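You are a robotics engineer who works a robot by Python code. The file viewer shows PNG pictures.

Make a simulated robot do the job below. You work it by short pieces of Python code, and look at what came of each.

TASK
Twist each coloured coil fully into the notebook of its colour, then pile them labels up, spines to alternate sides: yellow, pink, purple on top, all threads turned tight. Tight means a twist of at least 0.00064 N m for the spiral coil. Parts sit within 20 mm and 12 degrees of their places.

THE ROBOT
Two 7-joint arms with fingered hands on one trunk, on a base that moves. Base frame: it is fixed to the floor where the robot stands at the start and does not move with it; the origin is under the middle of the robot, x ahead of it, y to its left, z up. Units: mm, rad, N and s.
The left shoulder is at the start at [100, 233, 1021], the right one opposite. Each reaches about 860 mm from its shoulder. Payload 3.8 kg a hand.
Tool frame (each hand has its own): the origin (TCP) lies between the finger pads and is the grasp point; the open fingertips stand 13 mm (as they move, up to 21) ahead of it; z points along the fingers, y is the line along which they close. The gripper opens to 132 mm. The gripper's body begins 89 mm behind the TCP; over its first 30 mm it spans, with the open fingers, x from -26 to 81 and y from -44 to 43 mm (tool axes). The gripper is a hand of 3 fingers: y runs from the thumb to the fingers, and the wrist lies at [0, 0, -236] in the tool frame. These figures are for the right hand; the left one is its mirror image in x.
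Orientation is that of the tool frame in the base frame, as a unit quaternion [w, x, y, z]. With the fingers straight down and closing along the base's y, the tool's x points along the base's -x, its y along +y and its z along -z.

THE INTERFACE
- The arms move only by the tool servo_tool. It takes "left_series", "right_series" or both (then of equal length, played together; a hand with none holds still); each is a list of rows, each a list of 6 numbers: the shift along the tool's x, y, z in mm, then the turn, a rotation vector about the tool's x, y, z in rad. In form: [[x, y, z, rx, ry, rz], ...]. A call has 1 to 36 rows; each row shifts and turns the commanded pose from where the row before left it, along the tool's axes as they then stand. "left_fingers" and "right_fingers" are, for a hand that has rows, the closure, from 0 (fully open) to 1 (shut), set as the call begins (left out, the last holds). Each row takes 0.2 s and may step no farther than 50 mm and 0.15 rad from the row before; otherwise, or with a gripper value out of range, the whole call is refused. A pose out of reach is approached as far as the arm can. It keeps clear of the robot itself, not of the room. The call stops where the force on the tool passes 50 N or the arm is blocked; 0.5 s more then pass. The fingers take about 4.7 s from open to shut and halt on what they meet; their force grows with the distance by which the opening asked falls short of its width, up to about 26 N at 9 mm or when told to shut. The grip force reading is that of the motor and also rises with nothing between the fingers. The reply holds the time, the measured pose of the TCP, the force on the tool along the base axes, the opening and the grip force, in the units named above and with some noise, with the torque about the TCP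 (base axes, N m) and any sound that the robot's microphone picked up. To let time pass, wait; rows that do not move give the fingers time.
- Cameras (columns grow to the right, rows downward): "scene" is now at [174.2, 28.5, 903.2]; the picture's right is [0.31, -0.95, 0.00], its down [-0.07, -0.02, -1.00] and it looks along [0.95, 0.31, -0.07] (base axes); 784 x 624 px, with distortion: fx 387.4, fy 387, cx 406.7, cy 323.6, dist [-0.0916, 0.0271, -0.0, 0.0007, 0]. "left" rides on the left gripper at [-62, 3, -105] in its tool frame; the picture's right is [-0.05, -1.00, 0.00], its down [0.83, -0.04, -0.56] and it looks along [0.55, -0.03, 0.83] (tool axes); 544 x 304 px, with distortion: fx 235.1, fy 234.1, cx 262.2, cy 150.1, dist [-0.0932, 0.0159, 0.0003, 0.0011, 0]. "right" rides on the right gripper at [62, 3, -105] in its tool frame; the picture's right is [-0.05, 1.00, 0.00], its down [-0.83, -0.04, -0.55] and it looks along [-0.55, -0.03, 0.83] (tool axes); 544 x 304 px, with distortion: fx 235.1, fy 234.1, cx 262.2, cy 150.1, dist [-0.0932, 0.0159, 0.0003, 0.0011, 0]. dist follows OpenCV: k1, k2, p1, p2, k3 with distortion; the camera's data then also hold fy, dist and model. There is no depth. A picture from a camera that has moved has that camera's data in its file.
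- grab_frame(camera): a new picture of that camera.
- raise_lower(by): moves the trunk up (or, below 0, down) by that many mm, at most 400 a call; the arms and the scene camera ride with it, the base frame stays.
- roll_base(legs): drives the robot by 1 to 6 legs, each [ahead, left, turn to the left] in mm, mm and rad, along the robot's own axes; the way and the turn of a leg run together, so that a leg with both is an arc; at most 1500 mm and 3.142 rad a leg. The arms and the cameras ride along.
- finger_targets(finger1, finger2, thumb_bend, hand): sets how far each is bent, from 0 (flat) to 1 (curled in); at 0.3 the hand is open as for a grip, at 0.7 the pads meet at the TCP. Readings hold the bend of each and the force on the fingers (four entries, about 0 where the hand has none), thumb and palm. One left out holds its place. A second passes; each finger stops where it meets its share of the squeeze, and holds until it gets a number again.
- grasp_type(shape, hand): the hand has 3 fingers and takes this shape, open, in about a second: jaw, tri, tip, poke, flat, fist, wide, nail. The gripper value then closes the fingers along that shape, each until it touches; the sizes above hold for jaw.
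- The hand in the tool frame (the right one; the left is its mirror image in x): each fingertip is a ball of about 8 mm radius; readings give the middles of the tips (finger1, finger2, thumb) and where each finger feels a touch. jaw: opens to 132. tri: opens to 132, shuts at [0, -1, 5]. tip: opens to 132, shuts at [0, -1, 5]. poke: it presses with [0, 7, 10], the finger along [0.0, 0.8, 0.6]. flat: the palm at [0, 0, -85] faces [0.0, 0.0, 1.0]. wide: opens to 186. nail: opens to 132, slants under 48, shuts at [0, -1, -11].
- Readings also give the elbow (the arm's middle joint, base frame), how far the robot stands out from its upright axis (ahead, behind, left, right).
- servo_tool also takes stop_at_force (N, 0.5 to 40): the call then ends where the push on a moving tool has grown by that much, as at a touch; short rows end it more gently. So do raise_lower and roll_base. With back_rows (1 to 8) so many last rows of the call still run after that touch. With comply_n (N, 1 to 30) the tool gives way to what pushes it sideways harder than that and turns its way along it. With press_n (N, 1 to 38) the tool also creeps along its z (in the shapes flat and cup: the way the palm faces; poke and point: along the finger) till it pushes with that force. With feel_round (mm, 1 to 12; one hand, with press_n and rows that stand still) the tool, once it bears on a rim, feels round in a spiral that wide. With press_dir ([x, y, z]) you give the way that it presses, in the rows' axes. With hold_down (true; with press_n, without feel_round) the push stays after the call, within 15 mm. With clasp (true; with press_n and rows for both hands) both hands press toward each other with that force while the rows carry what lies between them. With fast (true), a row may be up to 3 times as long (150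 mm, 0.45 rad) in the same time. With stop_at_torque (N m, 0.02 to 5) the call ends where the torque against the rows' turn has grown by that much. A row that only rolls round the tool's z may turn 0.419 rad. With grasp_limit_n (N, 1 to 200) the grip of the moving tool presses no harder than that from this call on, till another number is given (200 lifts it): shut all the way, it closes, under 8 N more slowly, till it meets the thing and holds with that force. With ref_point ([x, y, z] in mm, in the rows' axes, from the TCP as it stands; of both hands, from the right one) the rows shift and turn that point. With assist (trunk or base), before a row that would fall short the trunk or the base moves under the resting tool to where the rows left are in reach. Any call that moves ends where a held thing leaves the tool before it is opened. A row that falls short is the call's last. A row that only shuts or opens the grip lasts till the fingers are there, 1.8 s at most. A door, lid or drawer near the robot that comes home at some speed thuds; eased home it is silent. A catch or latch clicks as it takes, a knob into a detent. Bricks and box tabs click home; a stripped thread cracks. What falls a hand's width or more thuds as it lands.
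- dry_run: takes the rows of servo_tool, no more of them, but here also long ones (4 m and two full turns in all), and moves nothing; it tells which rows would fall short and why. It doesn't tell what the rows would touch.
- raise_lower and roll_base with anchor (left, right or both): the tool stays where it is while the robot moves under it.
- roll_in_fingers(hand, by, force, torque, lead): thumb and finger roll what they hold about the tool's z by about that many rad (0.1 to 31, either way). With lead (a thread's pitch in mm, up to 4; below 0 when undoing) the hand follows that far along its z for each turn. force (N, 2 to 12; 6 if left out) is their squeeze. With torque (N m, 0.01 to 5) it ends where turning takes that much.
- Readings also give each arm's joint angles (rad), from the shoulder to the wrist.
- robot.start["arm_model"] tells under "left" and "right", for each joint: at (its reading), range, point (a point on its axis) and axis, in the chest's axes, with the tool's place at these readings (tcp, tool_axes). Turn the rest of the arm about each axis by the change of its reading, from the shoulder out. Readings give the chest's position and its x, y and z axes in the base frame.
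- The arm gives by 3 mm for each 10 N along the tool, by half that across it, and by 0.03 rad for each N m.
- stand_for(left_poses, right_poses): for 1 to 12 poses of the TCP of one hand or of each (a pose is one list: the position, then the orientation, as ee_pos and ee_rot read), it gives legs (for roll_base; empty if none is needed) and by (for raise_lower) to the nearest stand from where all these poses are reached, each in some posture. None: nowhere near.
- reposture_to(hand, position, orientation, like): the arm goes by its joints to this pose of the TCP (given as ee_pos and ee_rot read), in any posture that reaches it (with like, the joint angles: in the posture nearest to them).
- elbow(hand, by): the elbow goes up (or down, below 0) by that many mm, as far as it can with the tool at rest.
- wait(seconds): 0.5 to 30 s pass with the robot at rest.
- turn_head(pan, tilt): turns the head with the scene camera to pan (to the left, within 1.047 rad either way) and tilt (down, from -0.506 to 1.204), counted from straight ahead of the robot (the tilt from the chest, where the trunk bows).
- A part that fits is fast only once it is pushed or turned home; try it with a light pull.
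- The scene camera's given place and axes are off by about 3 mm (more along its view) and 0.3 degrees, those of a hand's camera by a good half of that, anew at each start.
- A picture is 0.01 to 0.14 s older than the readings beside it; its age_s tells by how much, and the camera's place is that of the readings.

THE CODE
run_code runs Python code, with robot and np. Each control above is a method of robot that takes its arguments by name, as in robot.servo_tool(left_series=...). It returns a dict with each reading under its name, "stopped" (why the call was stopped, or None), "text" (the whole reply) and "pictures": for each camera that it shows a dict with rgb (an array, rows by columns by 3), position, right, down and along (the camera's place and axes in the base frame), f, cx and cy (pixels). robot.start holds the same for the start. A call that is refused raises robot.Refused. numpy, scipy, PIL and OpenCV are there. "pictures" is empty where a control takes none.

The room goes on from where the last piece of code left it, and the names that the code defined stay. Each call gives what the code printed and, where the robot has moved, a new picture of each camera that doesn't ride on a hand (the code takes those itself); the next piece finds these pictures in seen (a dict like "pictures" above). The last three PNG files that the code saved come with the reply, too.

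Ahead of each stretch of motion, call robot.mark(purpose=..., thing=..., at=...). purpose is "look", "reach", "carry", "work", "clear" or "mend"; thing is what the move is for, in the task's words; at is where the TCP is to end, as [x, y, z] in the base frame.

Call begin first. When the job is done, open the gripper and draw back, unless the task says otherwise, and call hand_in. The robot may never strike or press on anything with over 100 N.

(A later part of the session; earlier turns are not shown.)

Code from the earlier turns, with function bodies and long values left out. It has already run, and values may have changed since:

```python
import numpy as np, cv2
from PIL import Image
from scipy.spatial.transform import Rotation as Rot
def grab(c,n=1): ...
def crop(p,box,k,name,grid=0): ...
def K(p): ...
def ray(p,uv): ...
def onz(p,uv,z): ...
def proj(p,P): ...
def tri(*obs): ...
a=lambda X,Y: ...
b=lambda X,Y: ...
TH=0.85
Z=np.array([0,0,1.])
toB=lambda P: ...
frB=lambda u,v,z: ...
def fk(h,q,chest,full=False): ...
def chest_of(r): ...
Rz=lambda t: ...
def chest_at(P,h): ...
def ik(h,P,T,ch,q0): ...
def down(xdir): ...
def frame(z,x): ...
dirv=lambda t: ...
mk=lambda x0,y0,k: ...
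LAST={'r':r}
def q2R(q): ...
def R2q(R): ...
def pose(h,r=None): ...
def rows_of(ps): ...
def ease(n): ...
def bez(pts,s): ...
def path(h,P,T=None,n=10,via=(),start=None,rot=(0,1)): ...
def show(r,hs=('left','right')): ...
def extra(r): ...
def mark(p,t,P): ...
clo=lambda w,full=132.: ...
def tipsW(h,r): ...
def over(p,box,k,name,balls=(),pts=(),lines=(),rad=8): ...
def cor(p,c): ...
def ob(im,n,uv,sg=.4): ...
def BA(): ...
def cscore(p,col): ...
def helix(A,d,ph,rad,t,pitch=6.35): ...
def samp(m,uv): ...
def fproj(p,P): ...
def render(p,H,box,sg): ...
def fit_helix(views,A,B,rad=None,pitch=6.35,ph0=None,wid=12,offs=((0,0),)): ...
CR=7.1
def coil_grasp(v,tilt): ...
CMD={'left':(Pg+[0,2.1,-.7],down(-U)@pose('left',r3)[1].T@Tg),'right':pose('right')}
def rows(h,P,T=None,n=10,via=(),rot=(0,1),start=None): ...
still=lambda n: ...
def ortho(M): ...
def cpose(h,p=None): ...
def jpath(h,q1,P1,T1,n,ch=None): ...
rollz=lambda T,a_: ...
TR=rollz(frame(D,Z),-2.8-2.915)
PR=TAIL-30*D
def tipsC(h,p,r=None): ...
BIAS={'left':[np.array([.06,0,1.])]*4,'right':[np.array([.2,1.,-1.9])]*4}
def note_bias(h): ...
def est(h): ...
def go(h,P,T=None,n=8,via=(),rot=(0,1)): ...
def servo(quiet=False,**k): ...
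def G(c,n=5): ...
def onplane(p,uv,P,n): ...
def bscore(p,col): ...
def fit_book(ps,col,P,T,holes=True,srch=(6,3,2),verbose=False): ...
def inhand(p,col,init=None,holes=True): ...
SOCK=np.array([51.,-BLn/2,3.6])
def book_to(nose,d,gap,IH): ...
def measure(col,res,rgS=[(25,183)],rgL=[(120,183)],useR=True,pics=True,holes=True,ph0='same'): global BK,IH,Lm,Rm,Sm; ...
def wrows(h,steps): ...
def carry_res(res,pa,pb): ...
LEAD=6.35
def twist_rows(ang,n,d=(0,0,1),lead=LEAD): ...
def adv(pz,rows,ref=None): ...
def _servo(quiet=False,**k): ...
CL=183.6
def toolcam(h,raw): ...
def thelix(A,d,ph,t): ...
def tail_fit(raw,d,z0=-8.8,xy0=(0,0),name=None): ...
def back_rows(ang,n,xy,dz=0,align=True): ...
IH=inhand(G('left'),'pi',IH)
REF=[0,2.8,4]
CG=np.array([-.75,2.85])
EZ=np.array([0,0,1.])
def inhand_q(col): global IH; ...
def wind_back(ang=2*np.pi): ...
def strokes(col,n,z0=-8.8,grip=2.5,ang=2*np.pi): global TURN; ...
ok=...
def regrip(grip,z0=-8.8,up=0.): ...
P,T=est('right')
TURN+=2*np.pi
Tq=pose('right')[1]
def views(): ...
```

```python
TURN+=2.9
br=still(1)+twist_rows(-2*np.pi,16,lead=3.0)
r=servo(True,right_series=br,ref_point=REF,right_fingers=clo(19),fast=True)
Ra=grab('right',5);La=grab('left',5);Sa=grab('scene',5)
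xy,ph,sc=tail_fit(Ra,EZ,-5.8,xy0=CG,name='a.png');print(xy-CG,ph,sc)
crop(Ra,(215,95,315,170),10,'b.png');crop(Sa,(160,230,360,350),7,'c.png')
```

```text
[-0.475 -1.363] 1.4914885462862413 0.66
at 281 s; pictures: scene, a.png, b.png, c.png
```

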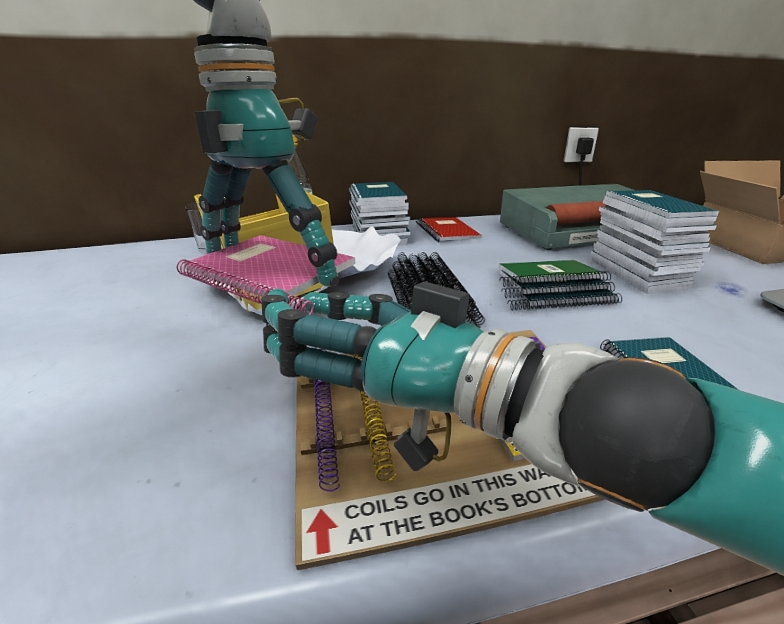

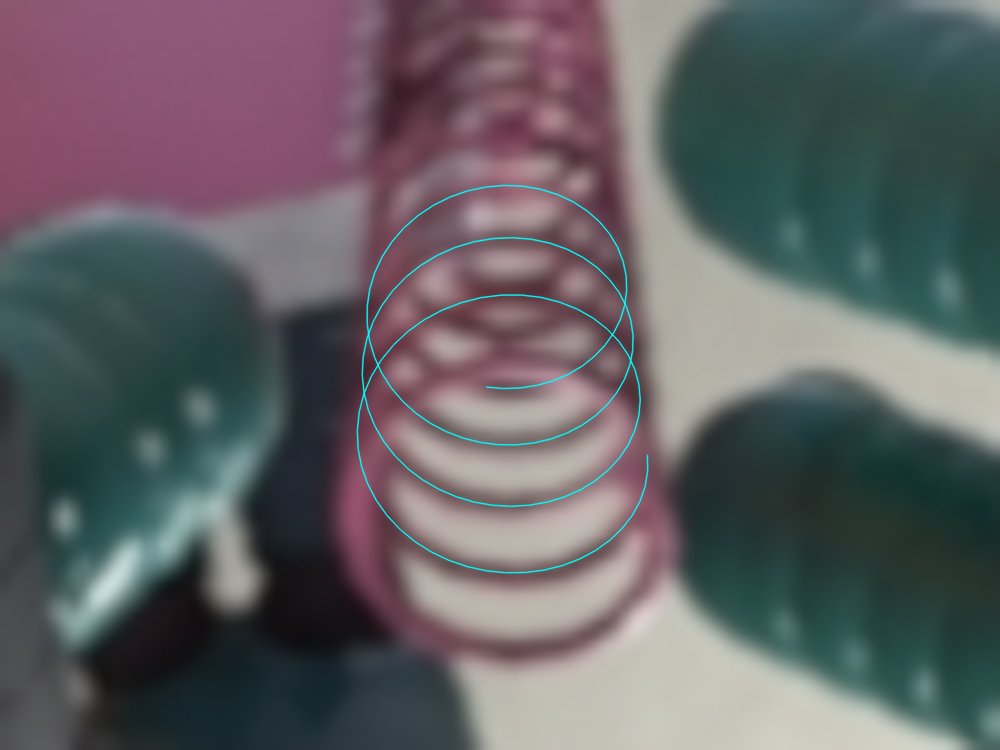

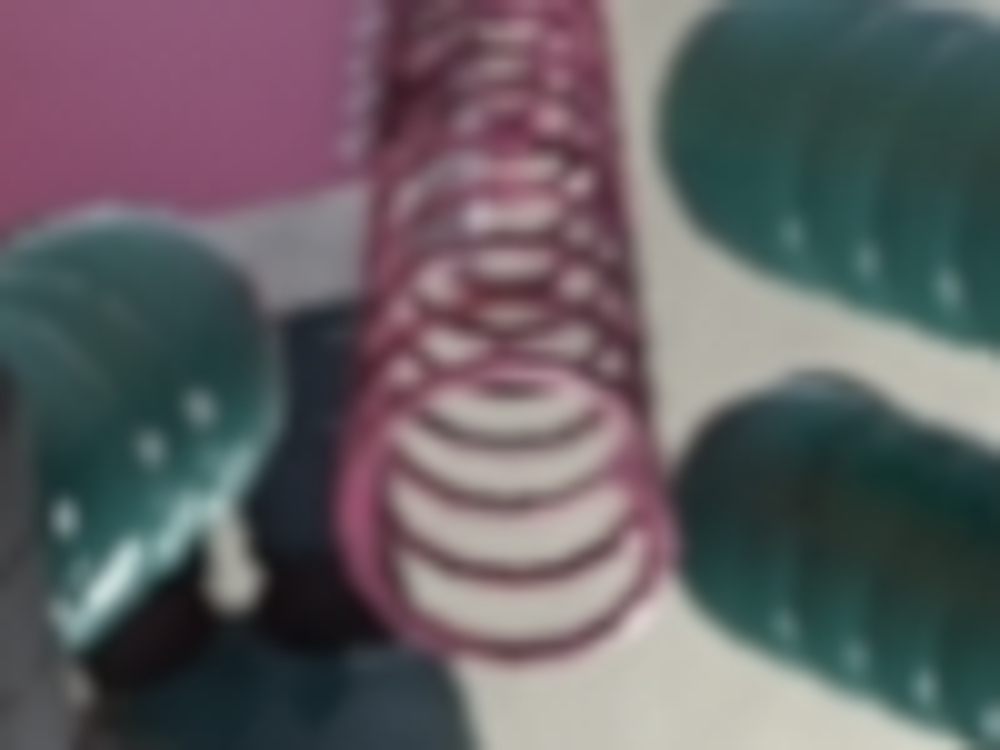

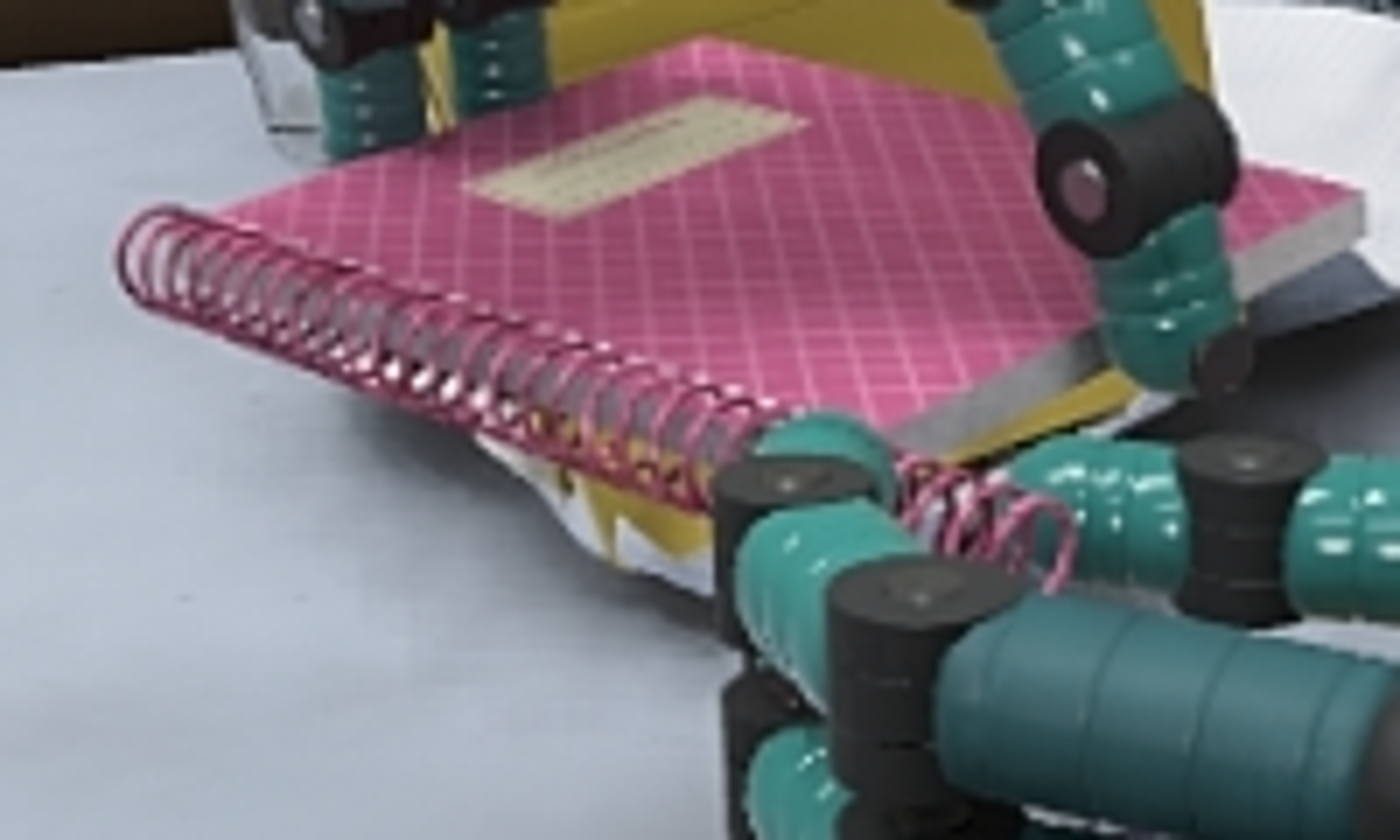

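```python
show(r,['right'])
Lm=G('left');Sm=G('scene');Rm=G('right');IH=inhand(Lm,'pi',IH,False);P,T=Lm['est']['left'];BK=(P+T@IH[0],T@IH[1])
A=BK[0]+BK[1]@(SOCK+[0,-38,0]);d=BK[1][:,1]
rs,sc=fit_helix([(Sm,[(50,183)]),(Lm,[(30,183)])],A,A+CL*d,rad=CR);print(rs,sc,BK[1].T@(rs[0]-A))
P,T=est('right');print('tail model in right',T.T@(rs[0]-P),T.T@(A-P))
hl=[helix(*rs[:4],np.arange(0,CL,.2))]
over(Sm,(280,285,330,325),20,'a.png',lines=[hl[0][:100]]);over(Rm,(215,95,315,170),10,'b.png',lines=[hl[0][:100]]);over(Lm,(135,175,185,215),20,'c.png',lines=[hl[0][-70:]])
```

```text
t 281.5 stopped None
  right P [590.6, 236.4, 891.7] q [0.437, -0.465, 0.535, 0.554] F [-0.1, -0.7, 0.3] M [0.0, 0.02, 0.0] open 18.7 grip 0.1 ff [0.0, 0.0, 0.0, 0.0, 0.0, 0.1] 
      tips [[11.2, 18.0, 5.9], [-11.9, 18.0, 5.0], [0.7, -19.1, 4.4]] J [0.777, 0.49, -1.04, 1.723, 0.002, 0.007, -0.677]
  >> left_touch: [[-12.5, 72.5, 1.8], [12.0, 73.7, 2.0], [-0.9, -72.0, 0.1]]
  >> right joints allow a turn about the tool's z of: [6.283, -3.665]
edges 65 holes 0 med 0.09911735665412913
book in hand [ 1.537 -0.211  0.352] [ 0.015 -0.012 -0.   ]
(array([589.246, 222.693, 894.586]), array([-0.054,  0.998, -0.016]), 2.8206535692875807, 7.1, 6.35) [0.506 0.509] [0.559 0.    0.549]
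tail model in right [ -3.007   2.82  -12.645] [ -3.651   2.374 -12.632]
at 281 s; pictures: a.png, b.png, c.png
```

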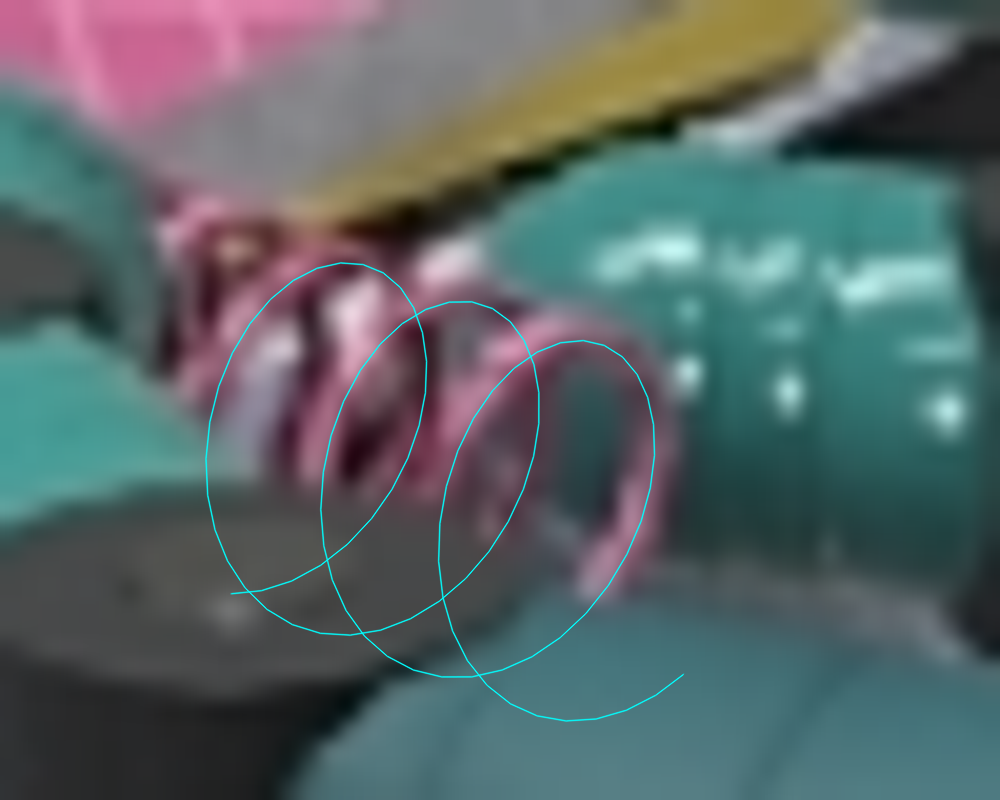

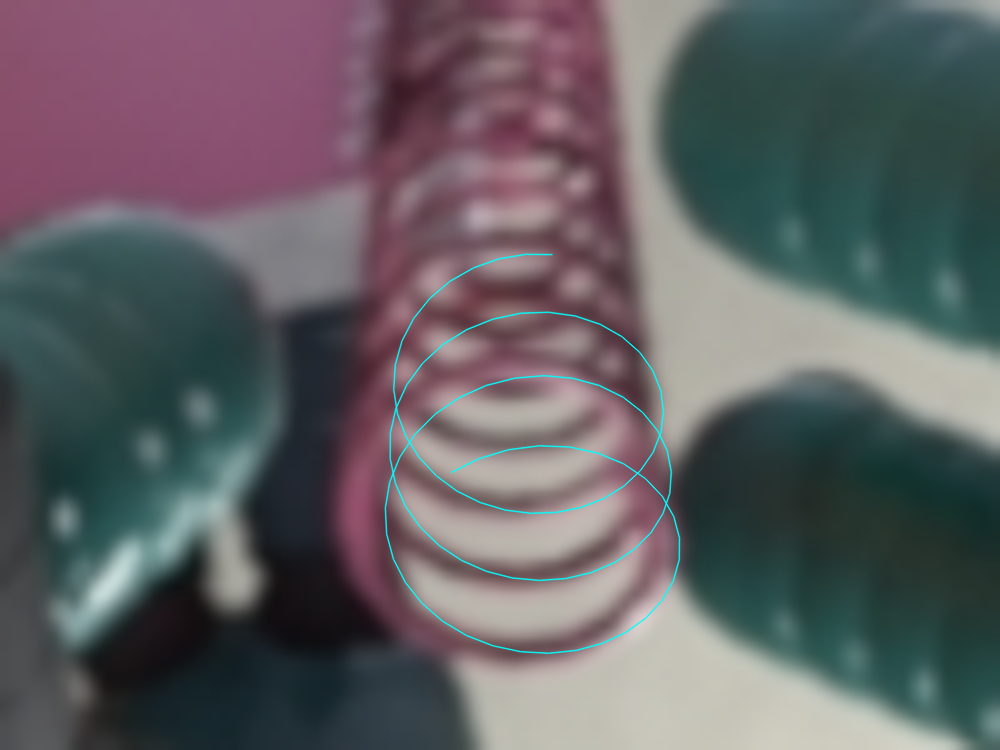

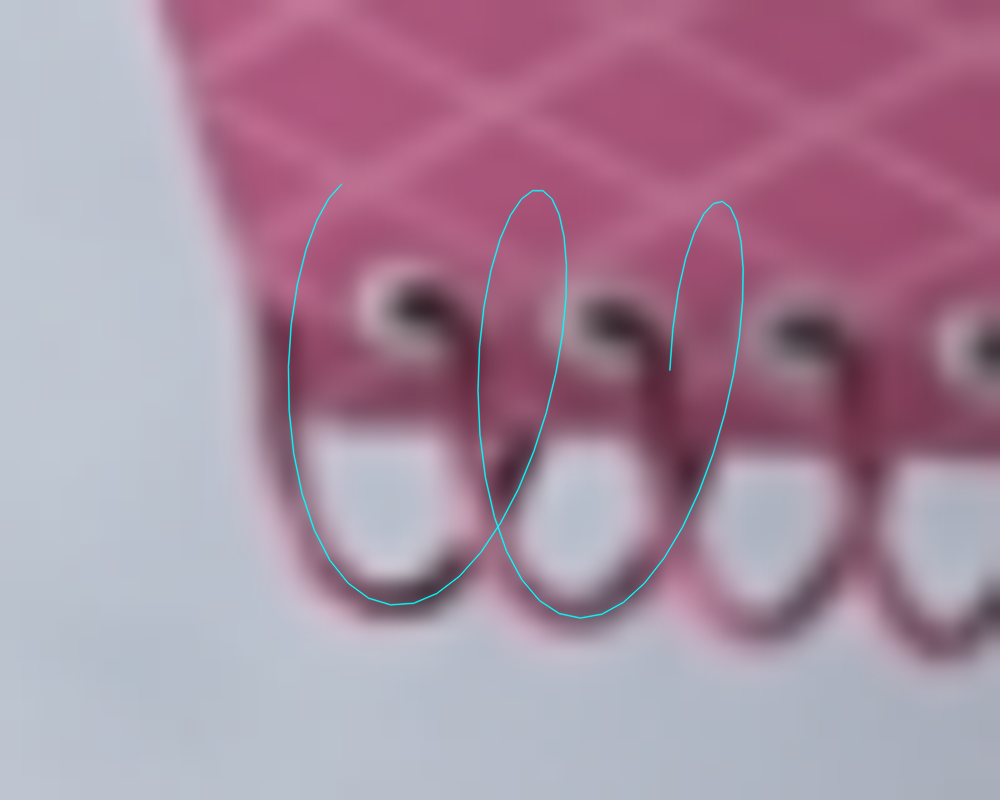

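```python
r=servo(True,right_series=[[-1.6,-1.1,-3.5,0,0,0]]+still(1))
r=servo(True,right_series=still(3),right_fingers=1.0,grasp_limit_n=1.0);print(r['right_finger forces'])
Ra=grab('right',4)
Tq=pose('right')[1]
r=servo(right_series=twist_rows(3.38,14),ref_point=REF,fast=True,stop_at_torque=0.03)
print('turned',Rot.from_matrix(Tq.T@pose('right')[1]).as_rotvec()[2]%(2*np.pi),inhand_q('pi'))
def side(ims,box,k,name):
    a_=np.hstack([np.array(Image.fromarray(p['rgb']).crop(box).resize(((box[2]-box[0])*k,(box[3]-box[1])*k),Image.BICUBIC)) for p in ims]);Image.fromarray(a_).save(name)
Rb=grab('right',4);Lb=grab('left',4);Sb=grab('scene',4)
side([Ra,Rb],(225,95,305,170),9,'a.png');side([La,Lb],(130,170,190,215),12,'b.png');crop(Sb,(160,230,360,350),7,'c.png')
```

```text
[0.9, 0.6, 0.1, 0.0, 0.9, 0.1]
t 286.7 stopped None
  right P [586.5, 235.7, 892.7] q [0.604, -0.586, -0.398, -0.366] F [0.1, -0.5, 0.8] M [0.01, -0.01, 0.01] open 8.8 grip 1.2 ff [1.0, 0.5, 0.0, 0.0, 0.8, 0.0] 
      tips [[11.6, 12.1, 5.7], [-12.5, 12.7, 5.8], [-0.2, -15.0, 4.5]] J [0.899, 0.553, -1.201, 1.735, 1.588, 0.152, 1.232]
  >> left_touch: [[-12.6, 72.2, 2.1], [12.0, 72.8, 2.3], [-0.5, -72.3, -0.2]]
  >> right_touch: [[6.8, 7.8, 5.8], [-6.1, 8.3, 4.7], [0.0, -5.7, 4.2]]
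  >> right joints allow a turn about the tool's z of: [3.142, -4.363]
turned 3.377361059324934 (array([ 1.502, -0.35 ,  0.44 ]), array([[ 1.   ,  0.   , -0.027],
       [-0.   ,  1.   , -0.017],
       [ 0.027,  0.017,  0.999]]))
at 287 s; pictures: scene, a.png, b.png, c.png
```

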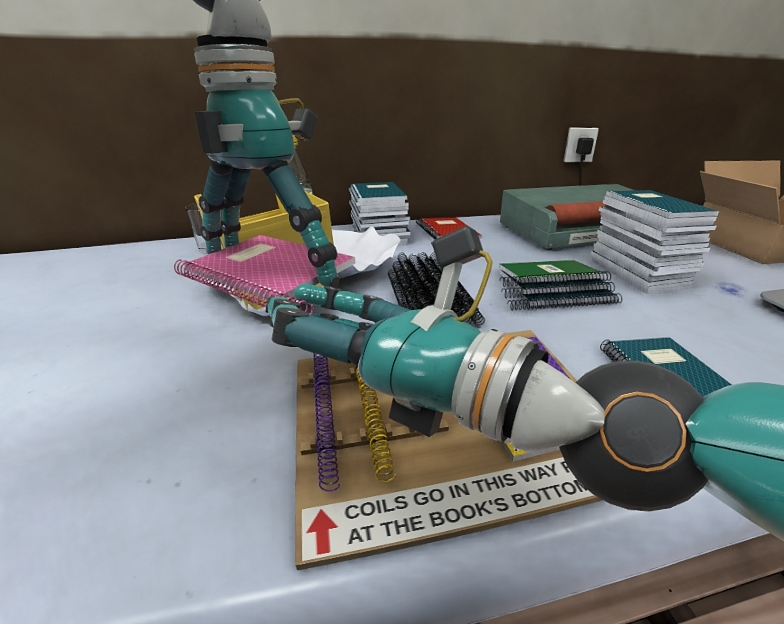

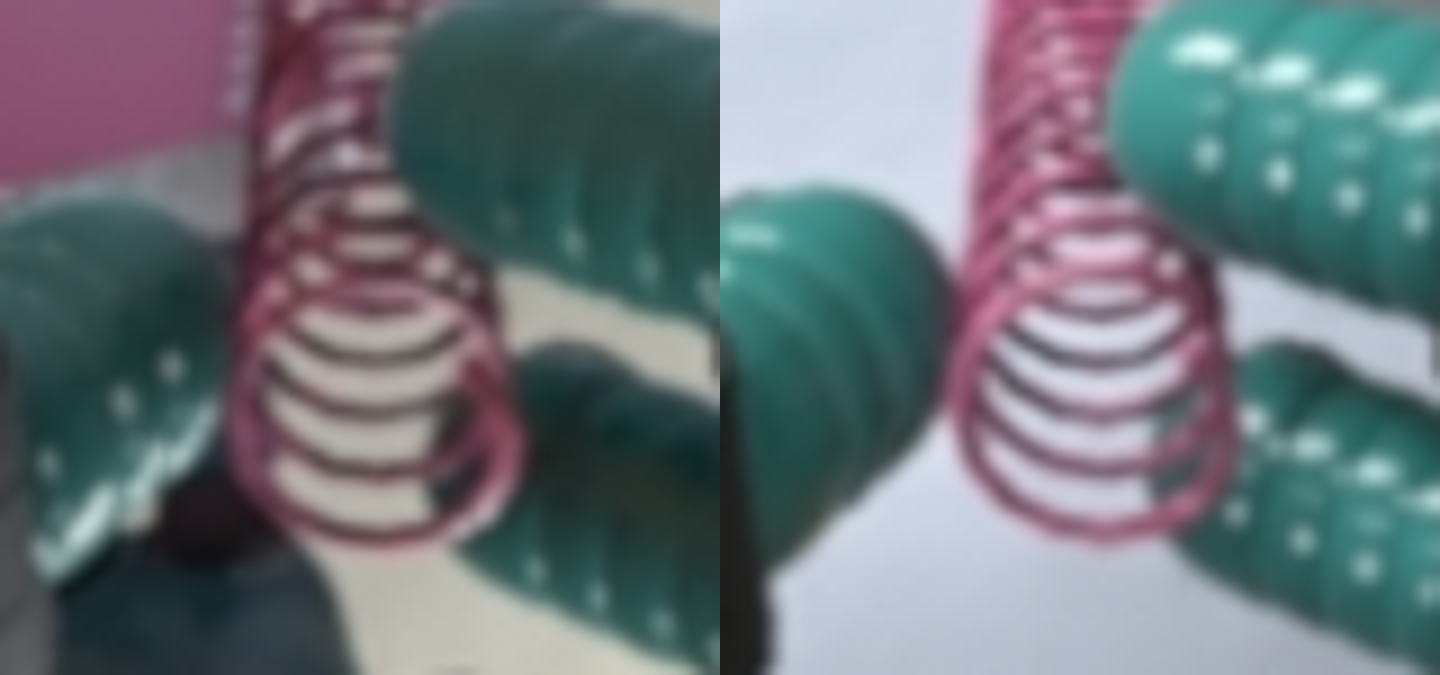

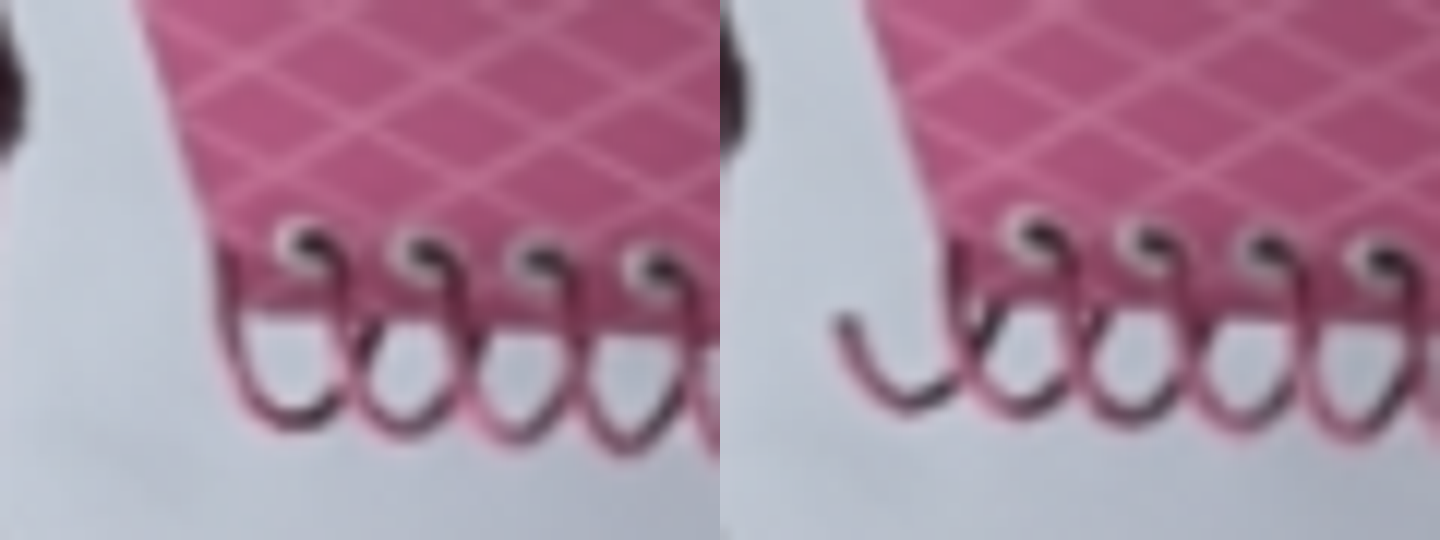

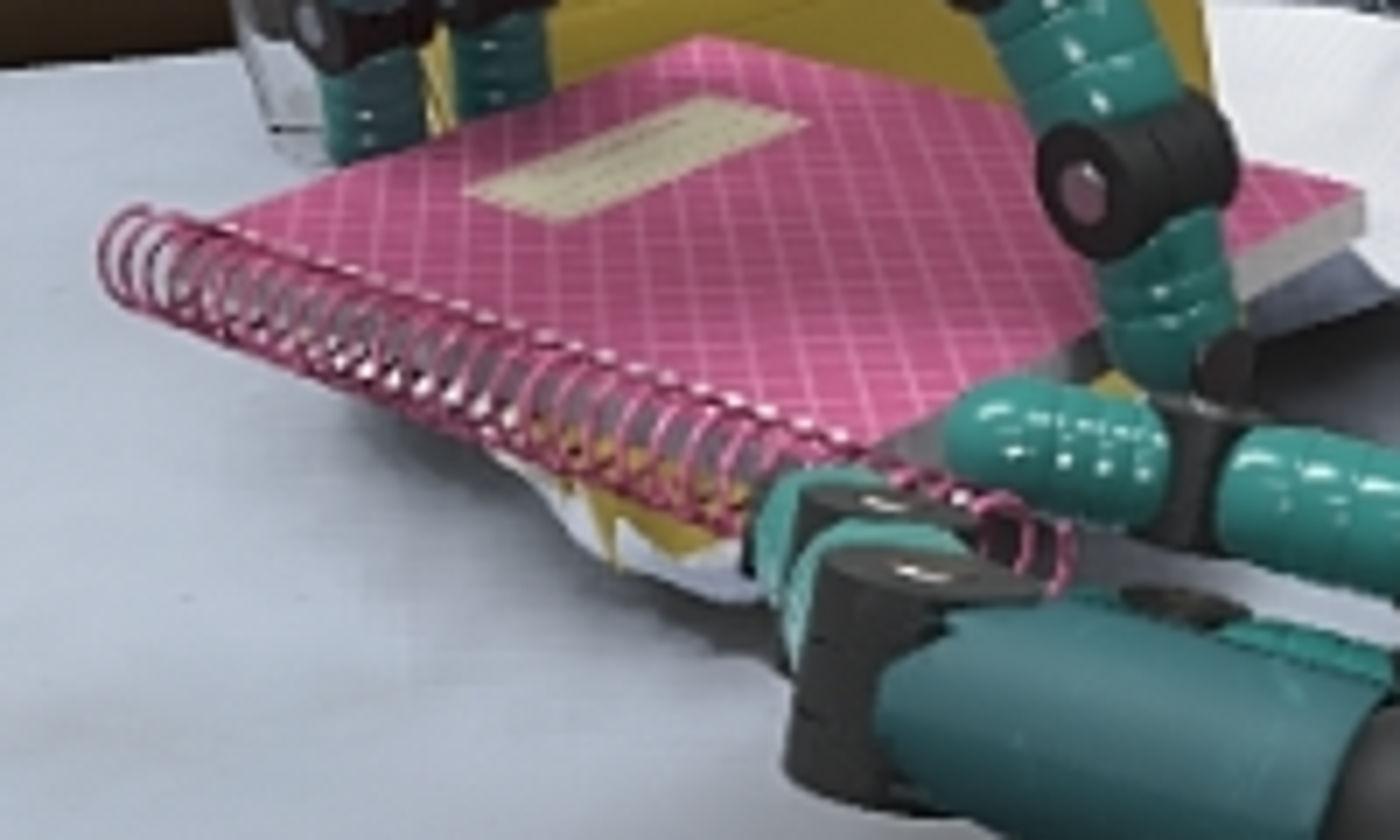

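```python
TURN+=3.38
Ra,La=Rb,Lb
Tq=pose('right')[1]
r=servo(right_series=twist_rows(2.0,10),ref_point=REF,fast=True,stop_at_torque=0.03)
print('turned',Rot.from_matrix(Tq.T@pose('right')[1]).as_rotvec()[2]%(2*np.pi),inhand_q('pi'))
Rb=grab('right',4);Lb=grab('left',4);Sb=grab('scene',4)
side([Ra,Rb],(225,95,305,170),9,'a.png');side([La,Lb],(125,170,185,215),12,'b.png');crop(Sb,(160,230,360,350),7,'c.png')
```

```text
t 289.2 stopped None
  right P [591.6, 238.4, 895.4] q [-0.633, 0.652, -0.28, -0.309] F [0.0, 0.2, 0.1] M [0.01, -0.03, 0.02] open 8.1 grip 1.2 ff [0.6, 0.5, 0.1, 0.0, 0.7, 0.1] 
      tips [[12.4, 11.0, 6.6], [-12.5, 12.7, 5.8], [-0.2, -15.0, 4.5]] J [0.792, 0.494, -1.045, 1.726, 2.075, 0.003, 2.648]
  >> left_touch: [[-10.8, 73.4, 2.9], [11.8, 73.2, 3.0], [0.7, -72.1, 0.2]]
  >> right_touch: [[5.9, 6.5, 5.1], [-7.4, 7.6, 4.7], [1.2, -5.9, 4.5]]
  >> right joints allow a turn about the tool's z of: [1.047, -5.934]
turned 2.0011744735037604 (array([ 1.566, -0.106,  0.408]), array([[ 1.   , -0.   ,  0.003],
       [ 0.   ,  1.   , -0.018],
       [-0.003,  0.018,  1.   ]]))
at 289 s; pictures: scene, a.png, b.png, c.png
```

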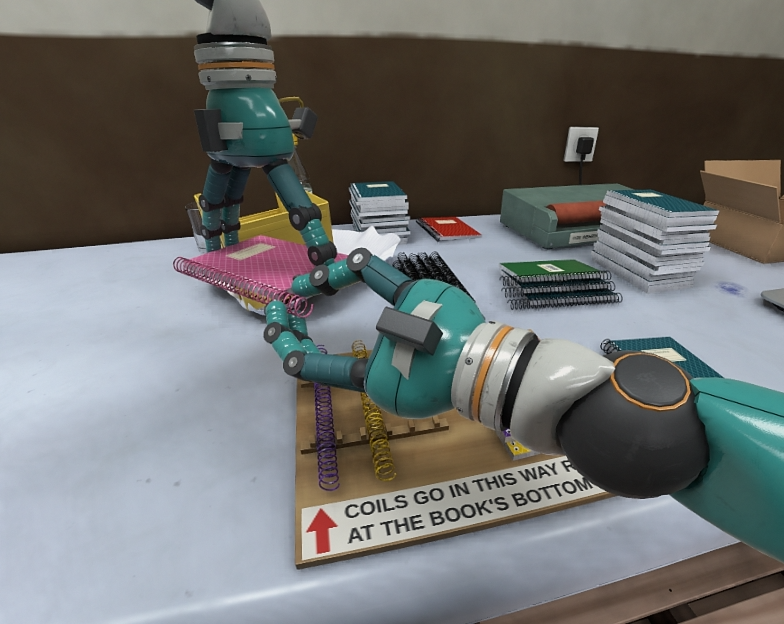

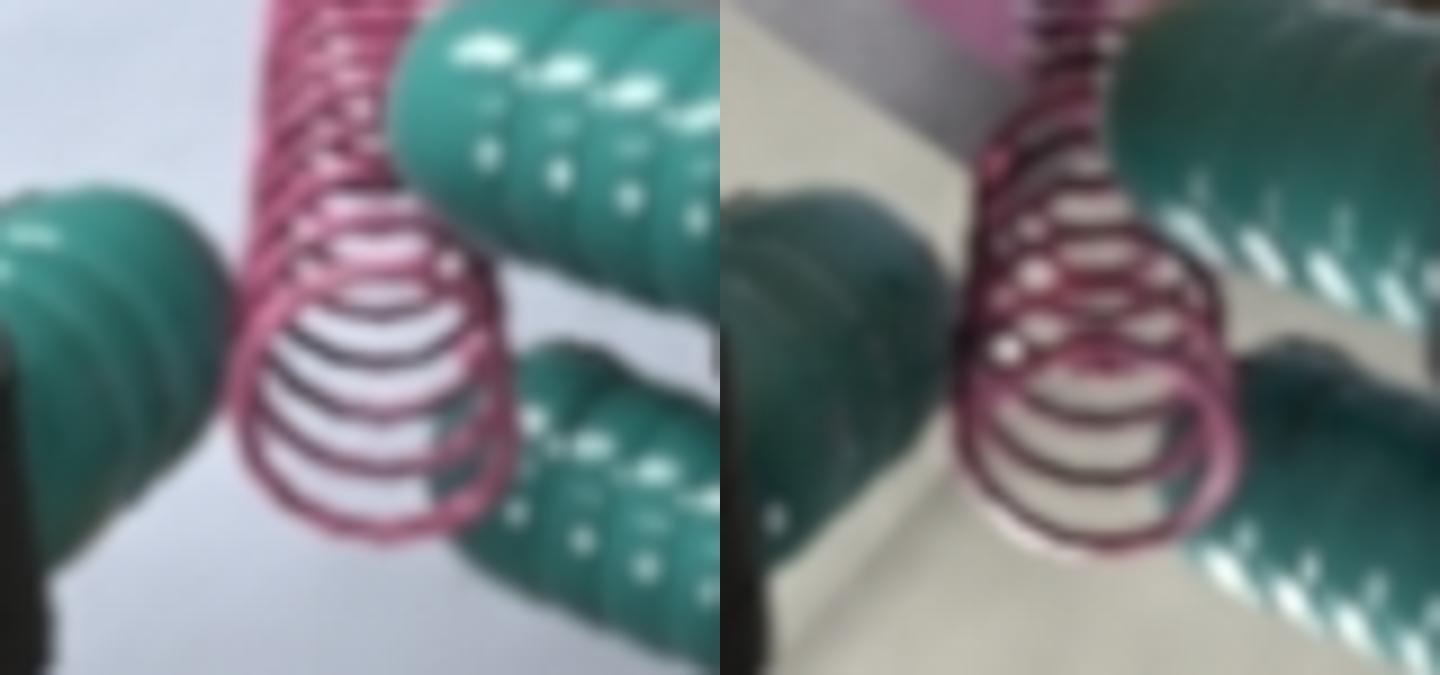

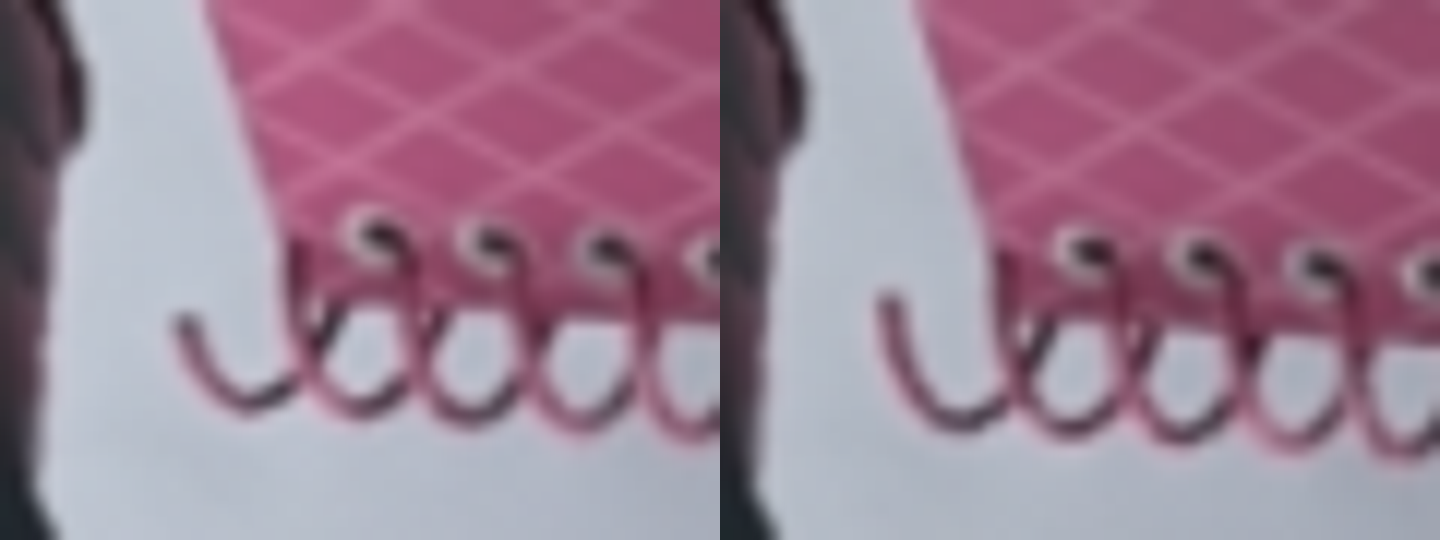

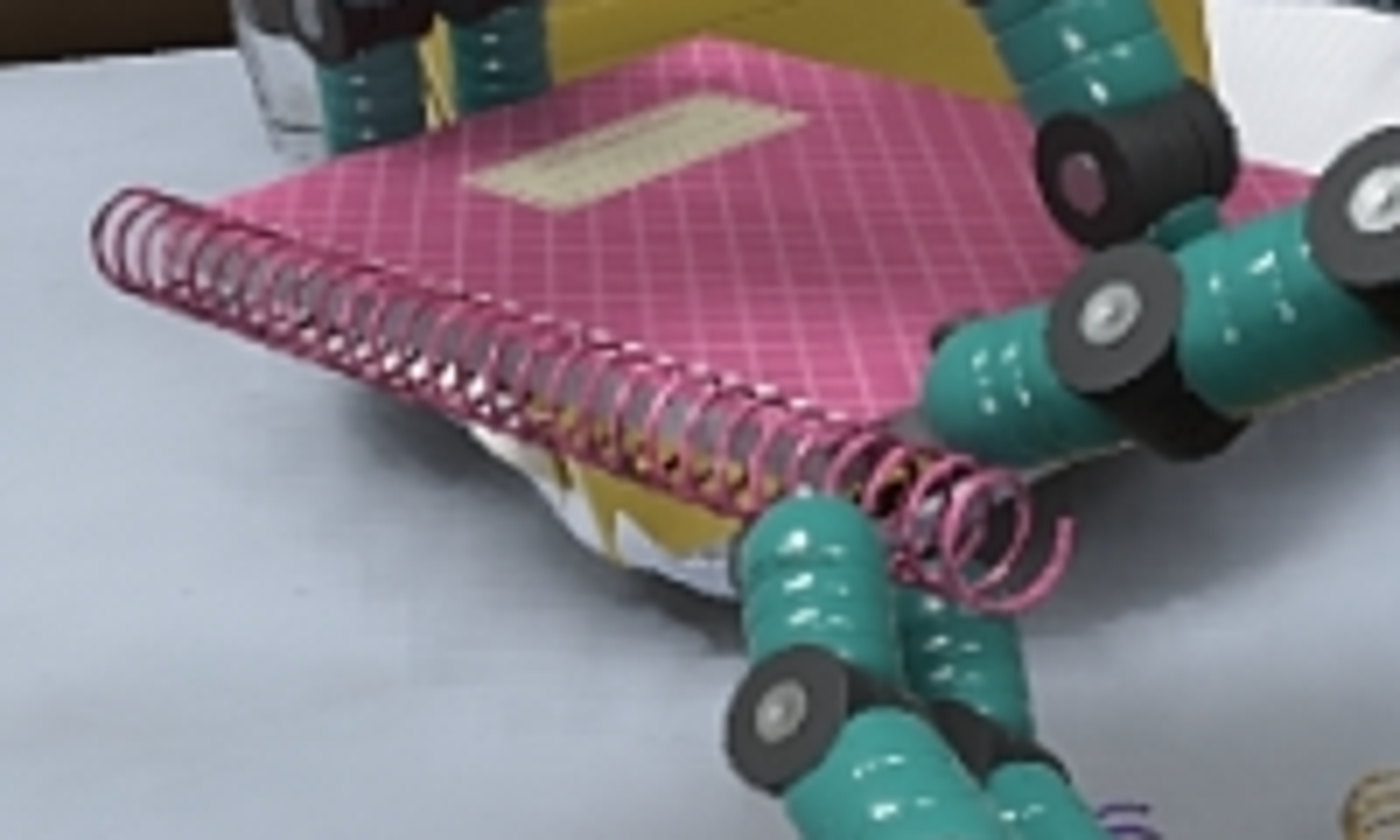

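```python
Ra,La,Sa=Rb,Lb,Sb
r=servo(right_series=twist_rows(0.8,5,lead=0),ref_point=REF,fast=True)
print(inhand_q('pi'))
Rb=grab('right',4);Lb=grab('left',4);Sb=grab('scene',4)
side([La,Lb],(125,170,185,215),12,'b.png');side([Sa,Sb],(275,280,335,330),12,'c.png')
Lpink,Spink=Lb,Sb
```

```text
t 290.7 stopped None
  right P [592.2, 240.1, 892.3] q [0.462, -0.491, 0.509, 0.535] F [-0.4, 1.2, 0.0] M [-0.01, -0.01, -0.01] open 8.3 grip 1.0 ff [0.6, 1.0, 0.0, 0.1, 0.9, 0.0] 
      tips [[12.4, 11.0, 6.6], [-11.7, 13.4, 4.4], [-0.2, -15.0, 4.5]] J [0.778, 0.482, -1.026, 1.71, 2.478, -0.026, 3.03]
  >> left_touch: [[-11.2, 73.4, 2.6], [11.7, 73.8, 1.4], [-0.5, -72.8, -0.7]]
  >> right_touch: [[5.5, 6.5, 5.2], [-6.7, 7.7, 5.0], [1.1, -6.0, 4.3]]
  >> right joints allow a turn about the tool's z of: [0.349, -6.283]
(array([ 1.51 , -0.519,  0.546]), array([[ 1.   , -0.   ,  0.013],
       [ 0.   ,  1.   , -0.007],
       [-0.013,  0.007,  1.   ]]))
at 291 s; pictures: scene, b.png, c.png
```

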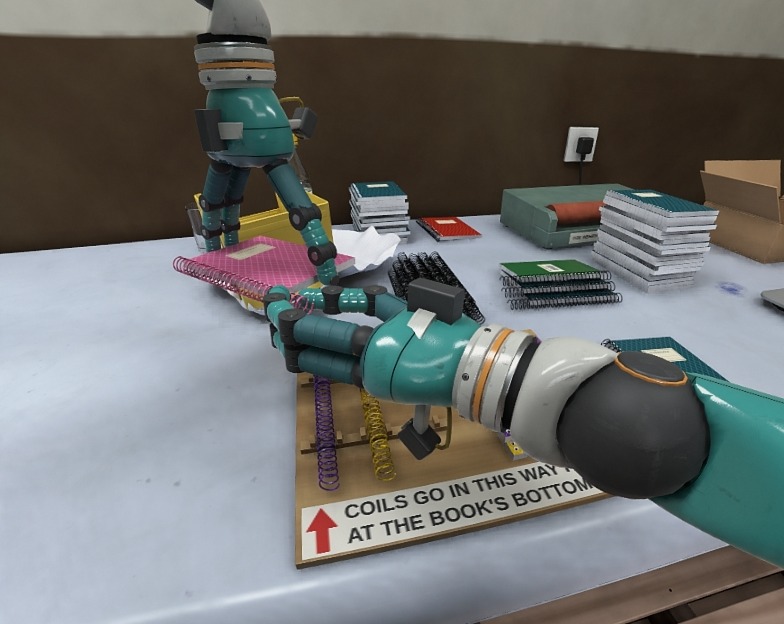

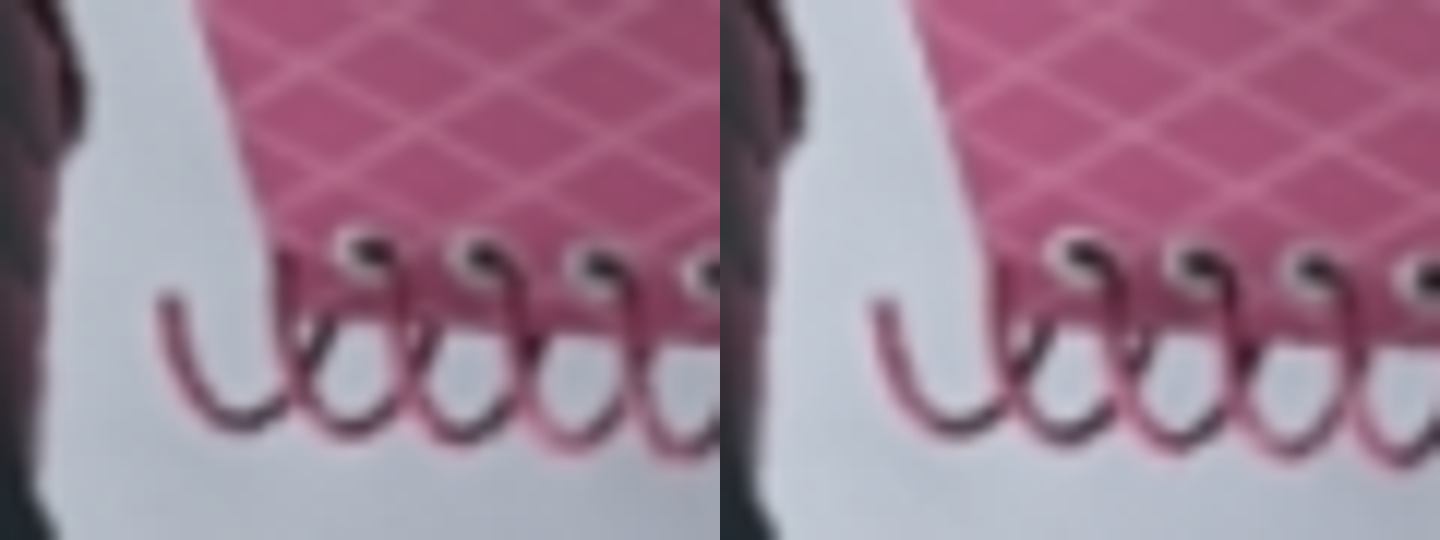

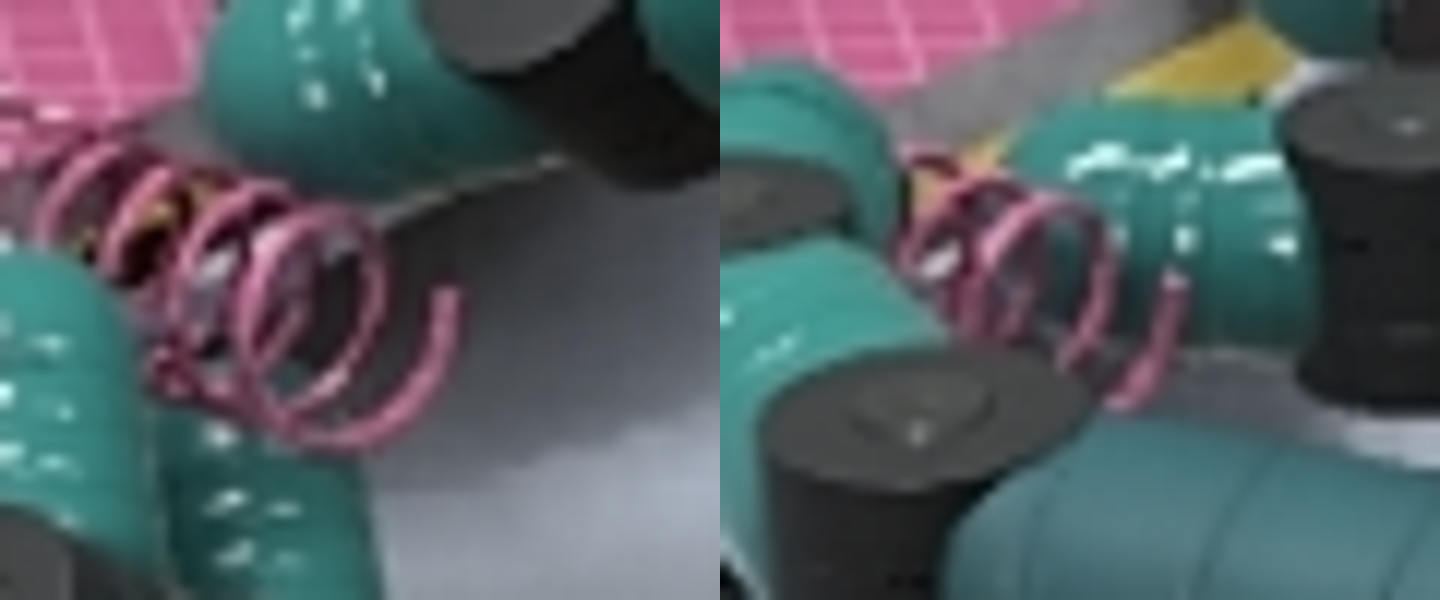

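```python
def book_frame(yaw,tilt):
    return down(np.cross(Z,dirv(yaw)))@Rot.from_rotvec([0,tilt,0]).as_matrix()
def hand_for(b0,B,IH): T=B@IH[1].T;return b0-T@IH[0],T
def resync():
    for h in('left','right'):
        CMD[h]=((pose(h)[0]+cpose(h)[0])/2,ortho(pose(h)[1]+cpose(h)[1]));BIAS[h]=[np.zeros(3)]
print([ (est(h)[0],pose(h)[0],cpose(h)[0]) for h in('left','right')])
print(book_frame(TH,.055)[:,0])
def retreat_rows(n=24):
    P,T=est('right');P1=P-36*T[:,2]
    ang=Rot.from_matrix(TR.T@T).as_rotvec()[2]%(2*np.pi)+2*np.pi
    w=Rot.from_matrix(TR@(T@Rz(-ang)).T).as_rotvec()
    t=(np.arange(n)+.5)/n;v=np.minimum(1,np.minimum(t,1-t)*n/1.5);s_=np.r_[0,np.cumsum(v)/v.sum()]
    ps=[(P,T),(P,T),(P-6*T[:,2],T),(P-16*T[:,2],T),(P-27*T[:,2],T)]+[(P1+(PR-P1)*(1-(1-k/n)**1.4),Rot.from_rotvec(w*x).as_matrix()@T@Rz(-ang*x)) for k,x in enumerate(s_)]
    print('unwind',ang);return rows_of(ps)
rr=retreat_rows()
P1,T1=hand_for(frB(130,80,770+6),book_frame(TH,.055),IH);P0_=est('left')[0]
lr=still(4)+go('left',P1,T1,24,via=[np.r_[P1[:2],P0_[2]]])
t_=robot.dry_run(left_series=lr,right_series=rr)['text'];print(t_);assert t_.startswith('every')
mark('carry','pink notebook',P1)
r=servo(left_series=lr,right_series=rr,right_fingers=clo(26),fast=True)
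print(inhand_q('pi'),est('left')[0],P1)
```

```text
[(array([636.163, 336.365, 897.115]), array([635.4, 336.3, 897.6]), array([636.175, 336.69 , 897.764])), (array([591.799, 238.501, 892.624]), array([592.2, 240.1, 892.3]), array([590.53 , 238.878, 892.759]))]
[-0.75   0.659  0.055]
unwind 8.946171364218532
Traceback (most recent call last):
  File "code51", line 20, in <module>
    t_=robot.dry_run(left_series=lr,right_series=rr)['text'];print(t_);assert t_.startswith('every')
       ~~~~~~~~~~~~~^^^^^^^^^^^^^^^^^^^^^^^^^^^^^^^^
Refused: give rows for one hand, or as many for the one as for the other
at 291 s; pictures: none, as the robot has not moved
```

```python
lr=still(5)+go('left',P1,T1,24,via=[np.r_[P1[:2],P0_[2]]])
t_=robot.dry_run(left_series=lr,right_series=rr)['text'];print(t_);assert t_.startswith('every')
mark('carry','pink notebook',P1)
r=servo(left_series=lr,right_series=rr,right_fingers=clo(26),fast=True)
print(inhand_q('pi'),est('left')[0],P1)
```

```text
right hand would fall short: row 23, 24, 25, 26, 27, 28, 29 (row 23: joint 7 at its end (1 is at the shoulder); short by 4.0 mm and 0.262 rad; another posture of the arm reaches the last pose; with assist the robot looks for a place from which the rows are in reach)
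left fingertips at the last pose, as now bent (base frame): [[573.0, 355.0, 773.0], [555.0, 371.0, 774.0], [459.0, 244.0, 773.0]]
right fingertips at the last pose, as now bent (base frame): [[614.0, 47.0, 900.0], [604.0, 45.0, 878.0], [587.0, 43.0, 904.0]]
Traceback (most recent call last):
  File "code52", line 3, in <module>
    t_=robot.dry_run(left_series=lr,right_series=rr)['text'];print(t_);assert t_.startswith('every')
                                                                              ~~~~~~~~~~~~~^^^^^^^^^
AssertionError
at 291 s; pictures: scene
```

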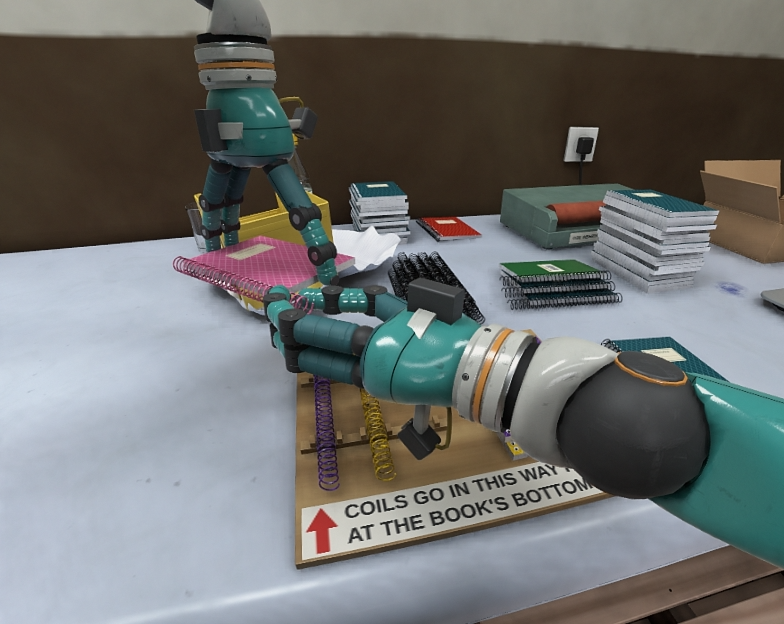

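```python
def retreat_rows(n=24,k0=11,b=27):
    P,T=est('right');P1=P-b*T[:,2]
    ang=Rot.from_matrix(TR.T@T).as_rotvec()[2]%(2*np.pi);tot=sum(LAST['r']['right_joint angles'][4:7:2])+3.67
    ang+=2*np.pi*round((tot-ang)/2/np.pi)
    w=Rot.from_matrix(TR@(T@Rz(-ang)).T).as_rotvec()
    t=(np.arange(n)+.5)/n;v=np.minimum(1,np.minimum(t,1-t)*n/1.5);s_=np.cumsum(v)/v.sum();e=np.r_[np.zeros(k0),ease(n-k0)[1:]]
    ps=[(P,T),(P,T),(P-.25*b*T[:,2],T),(P-.65*b*T[:,2],T),(P-.92*b*T[:,2],T)]+[(P1+(PR-P1)*y,Rot.from_rotvec(w*x).as_matrix()@T@Rz(-ang*x)) for x,y in zip(s_,e)]
    return rows_of(ps)
for k0 in(8,11,14):
    print(k0,robot.dry_run(right_series=retreat_rows(24,k0))['text'].split('\n')[0])
```

```text
8 right hand would fall short: row 22, 23, 24, 25, 26, 27, 28 (row 22: joint 7 at its end (1 is at the shoulder); short by 7.0 mm and 0.209 rad; another posture of the arm reaches the last pose; with assist the robot looks for a place from which the rows are in reach)
11 right hand would fall short: row 22, 23, 24, 25, 26, 27, 28 (row 22: joint 7 at its end (1 is at the shoulder); short by 8.0 mm and 0.175 rad; another posture of the arm reaches the last pose; with assist the robot looks for a place from which the rows are in reach)
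14 right hand would fall short: row 22, 23, 24, 25 (row 22: joint 7 at its end (1 is at the shoulder); short by 7.0 mm and 0.14 rad; another posture of the arm reaches the last pose; with assist the robot looks for a place from which the rows are in reach)
at 291 s; pictures: scene
```

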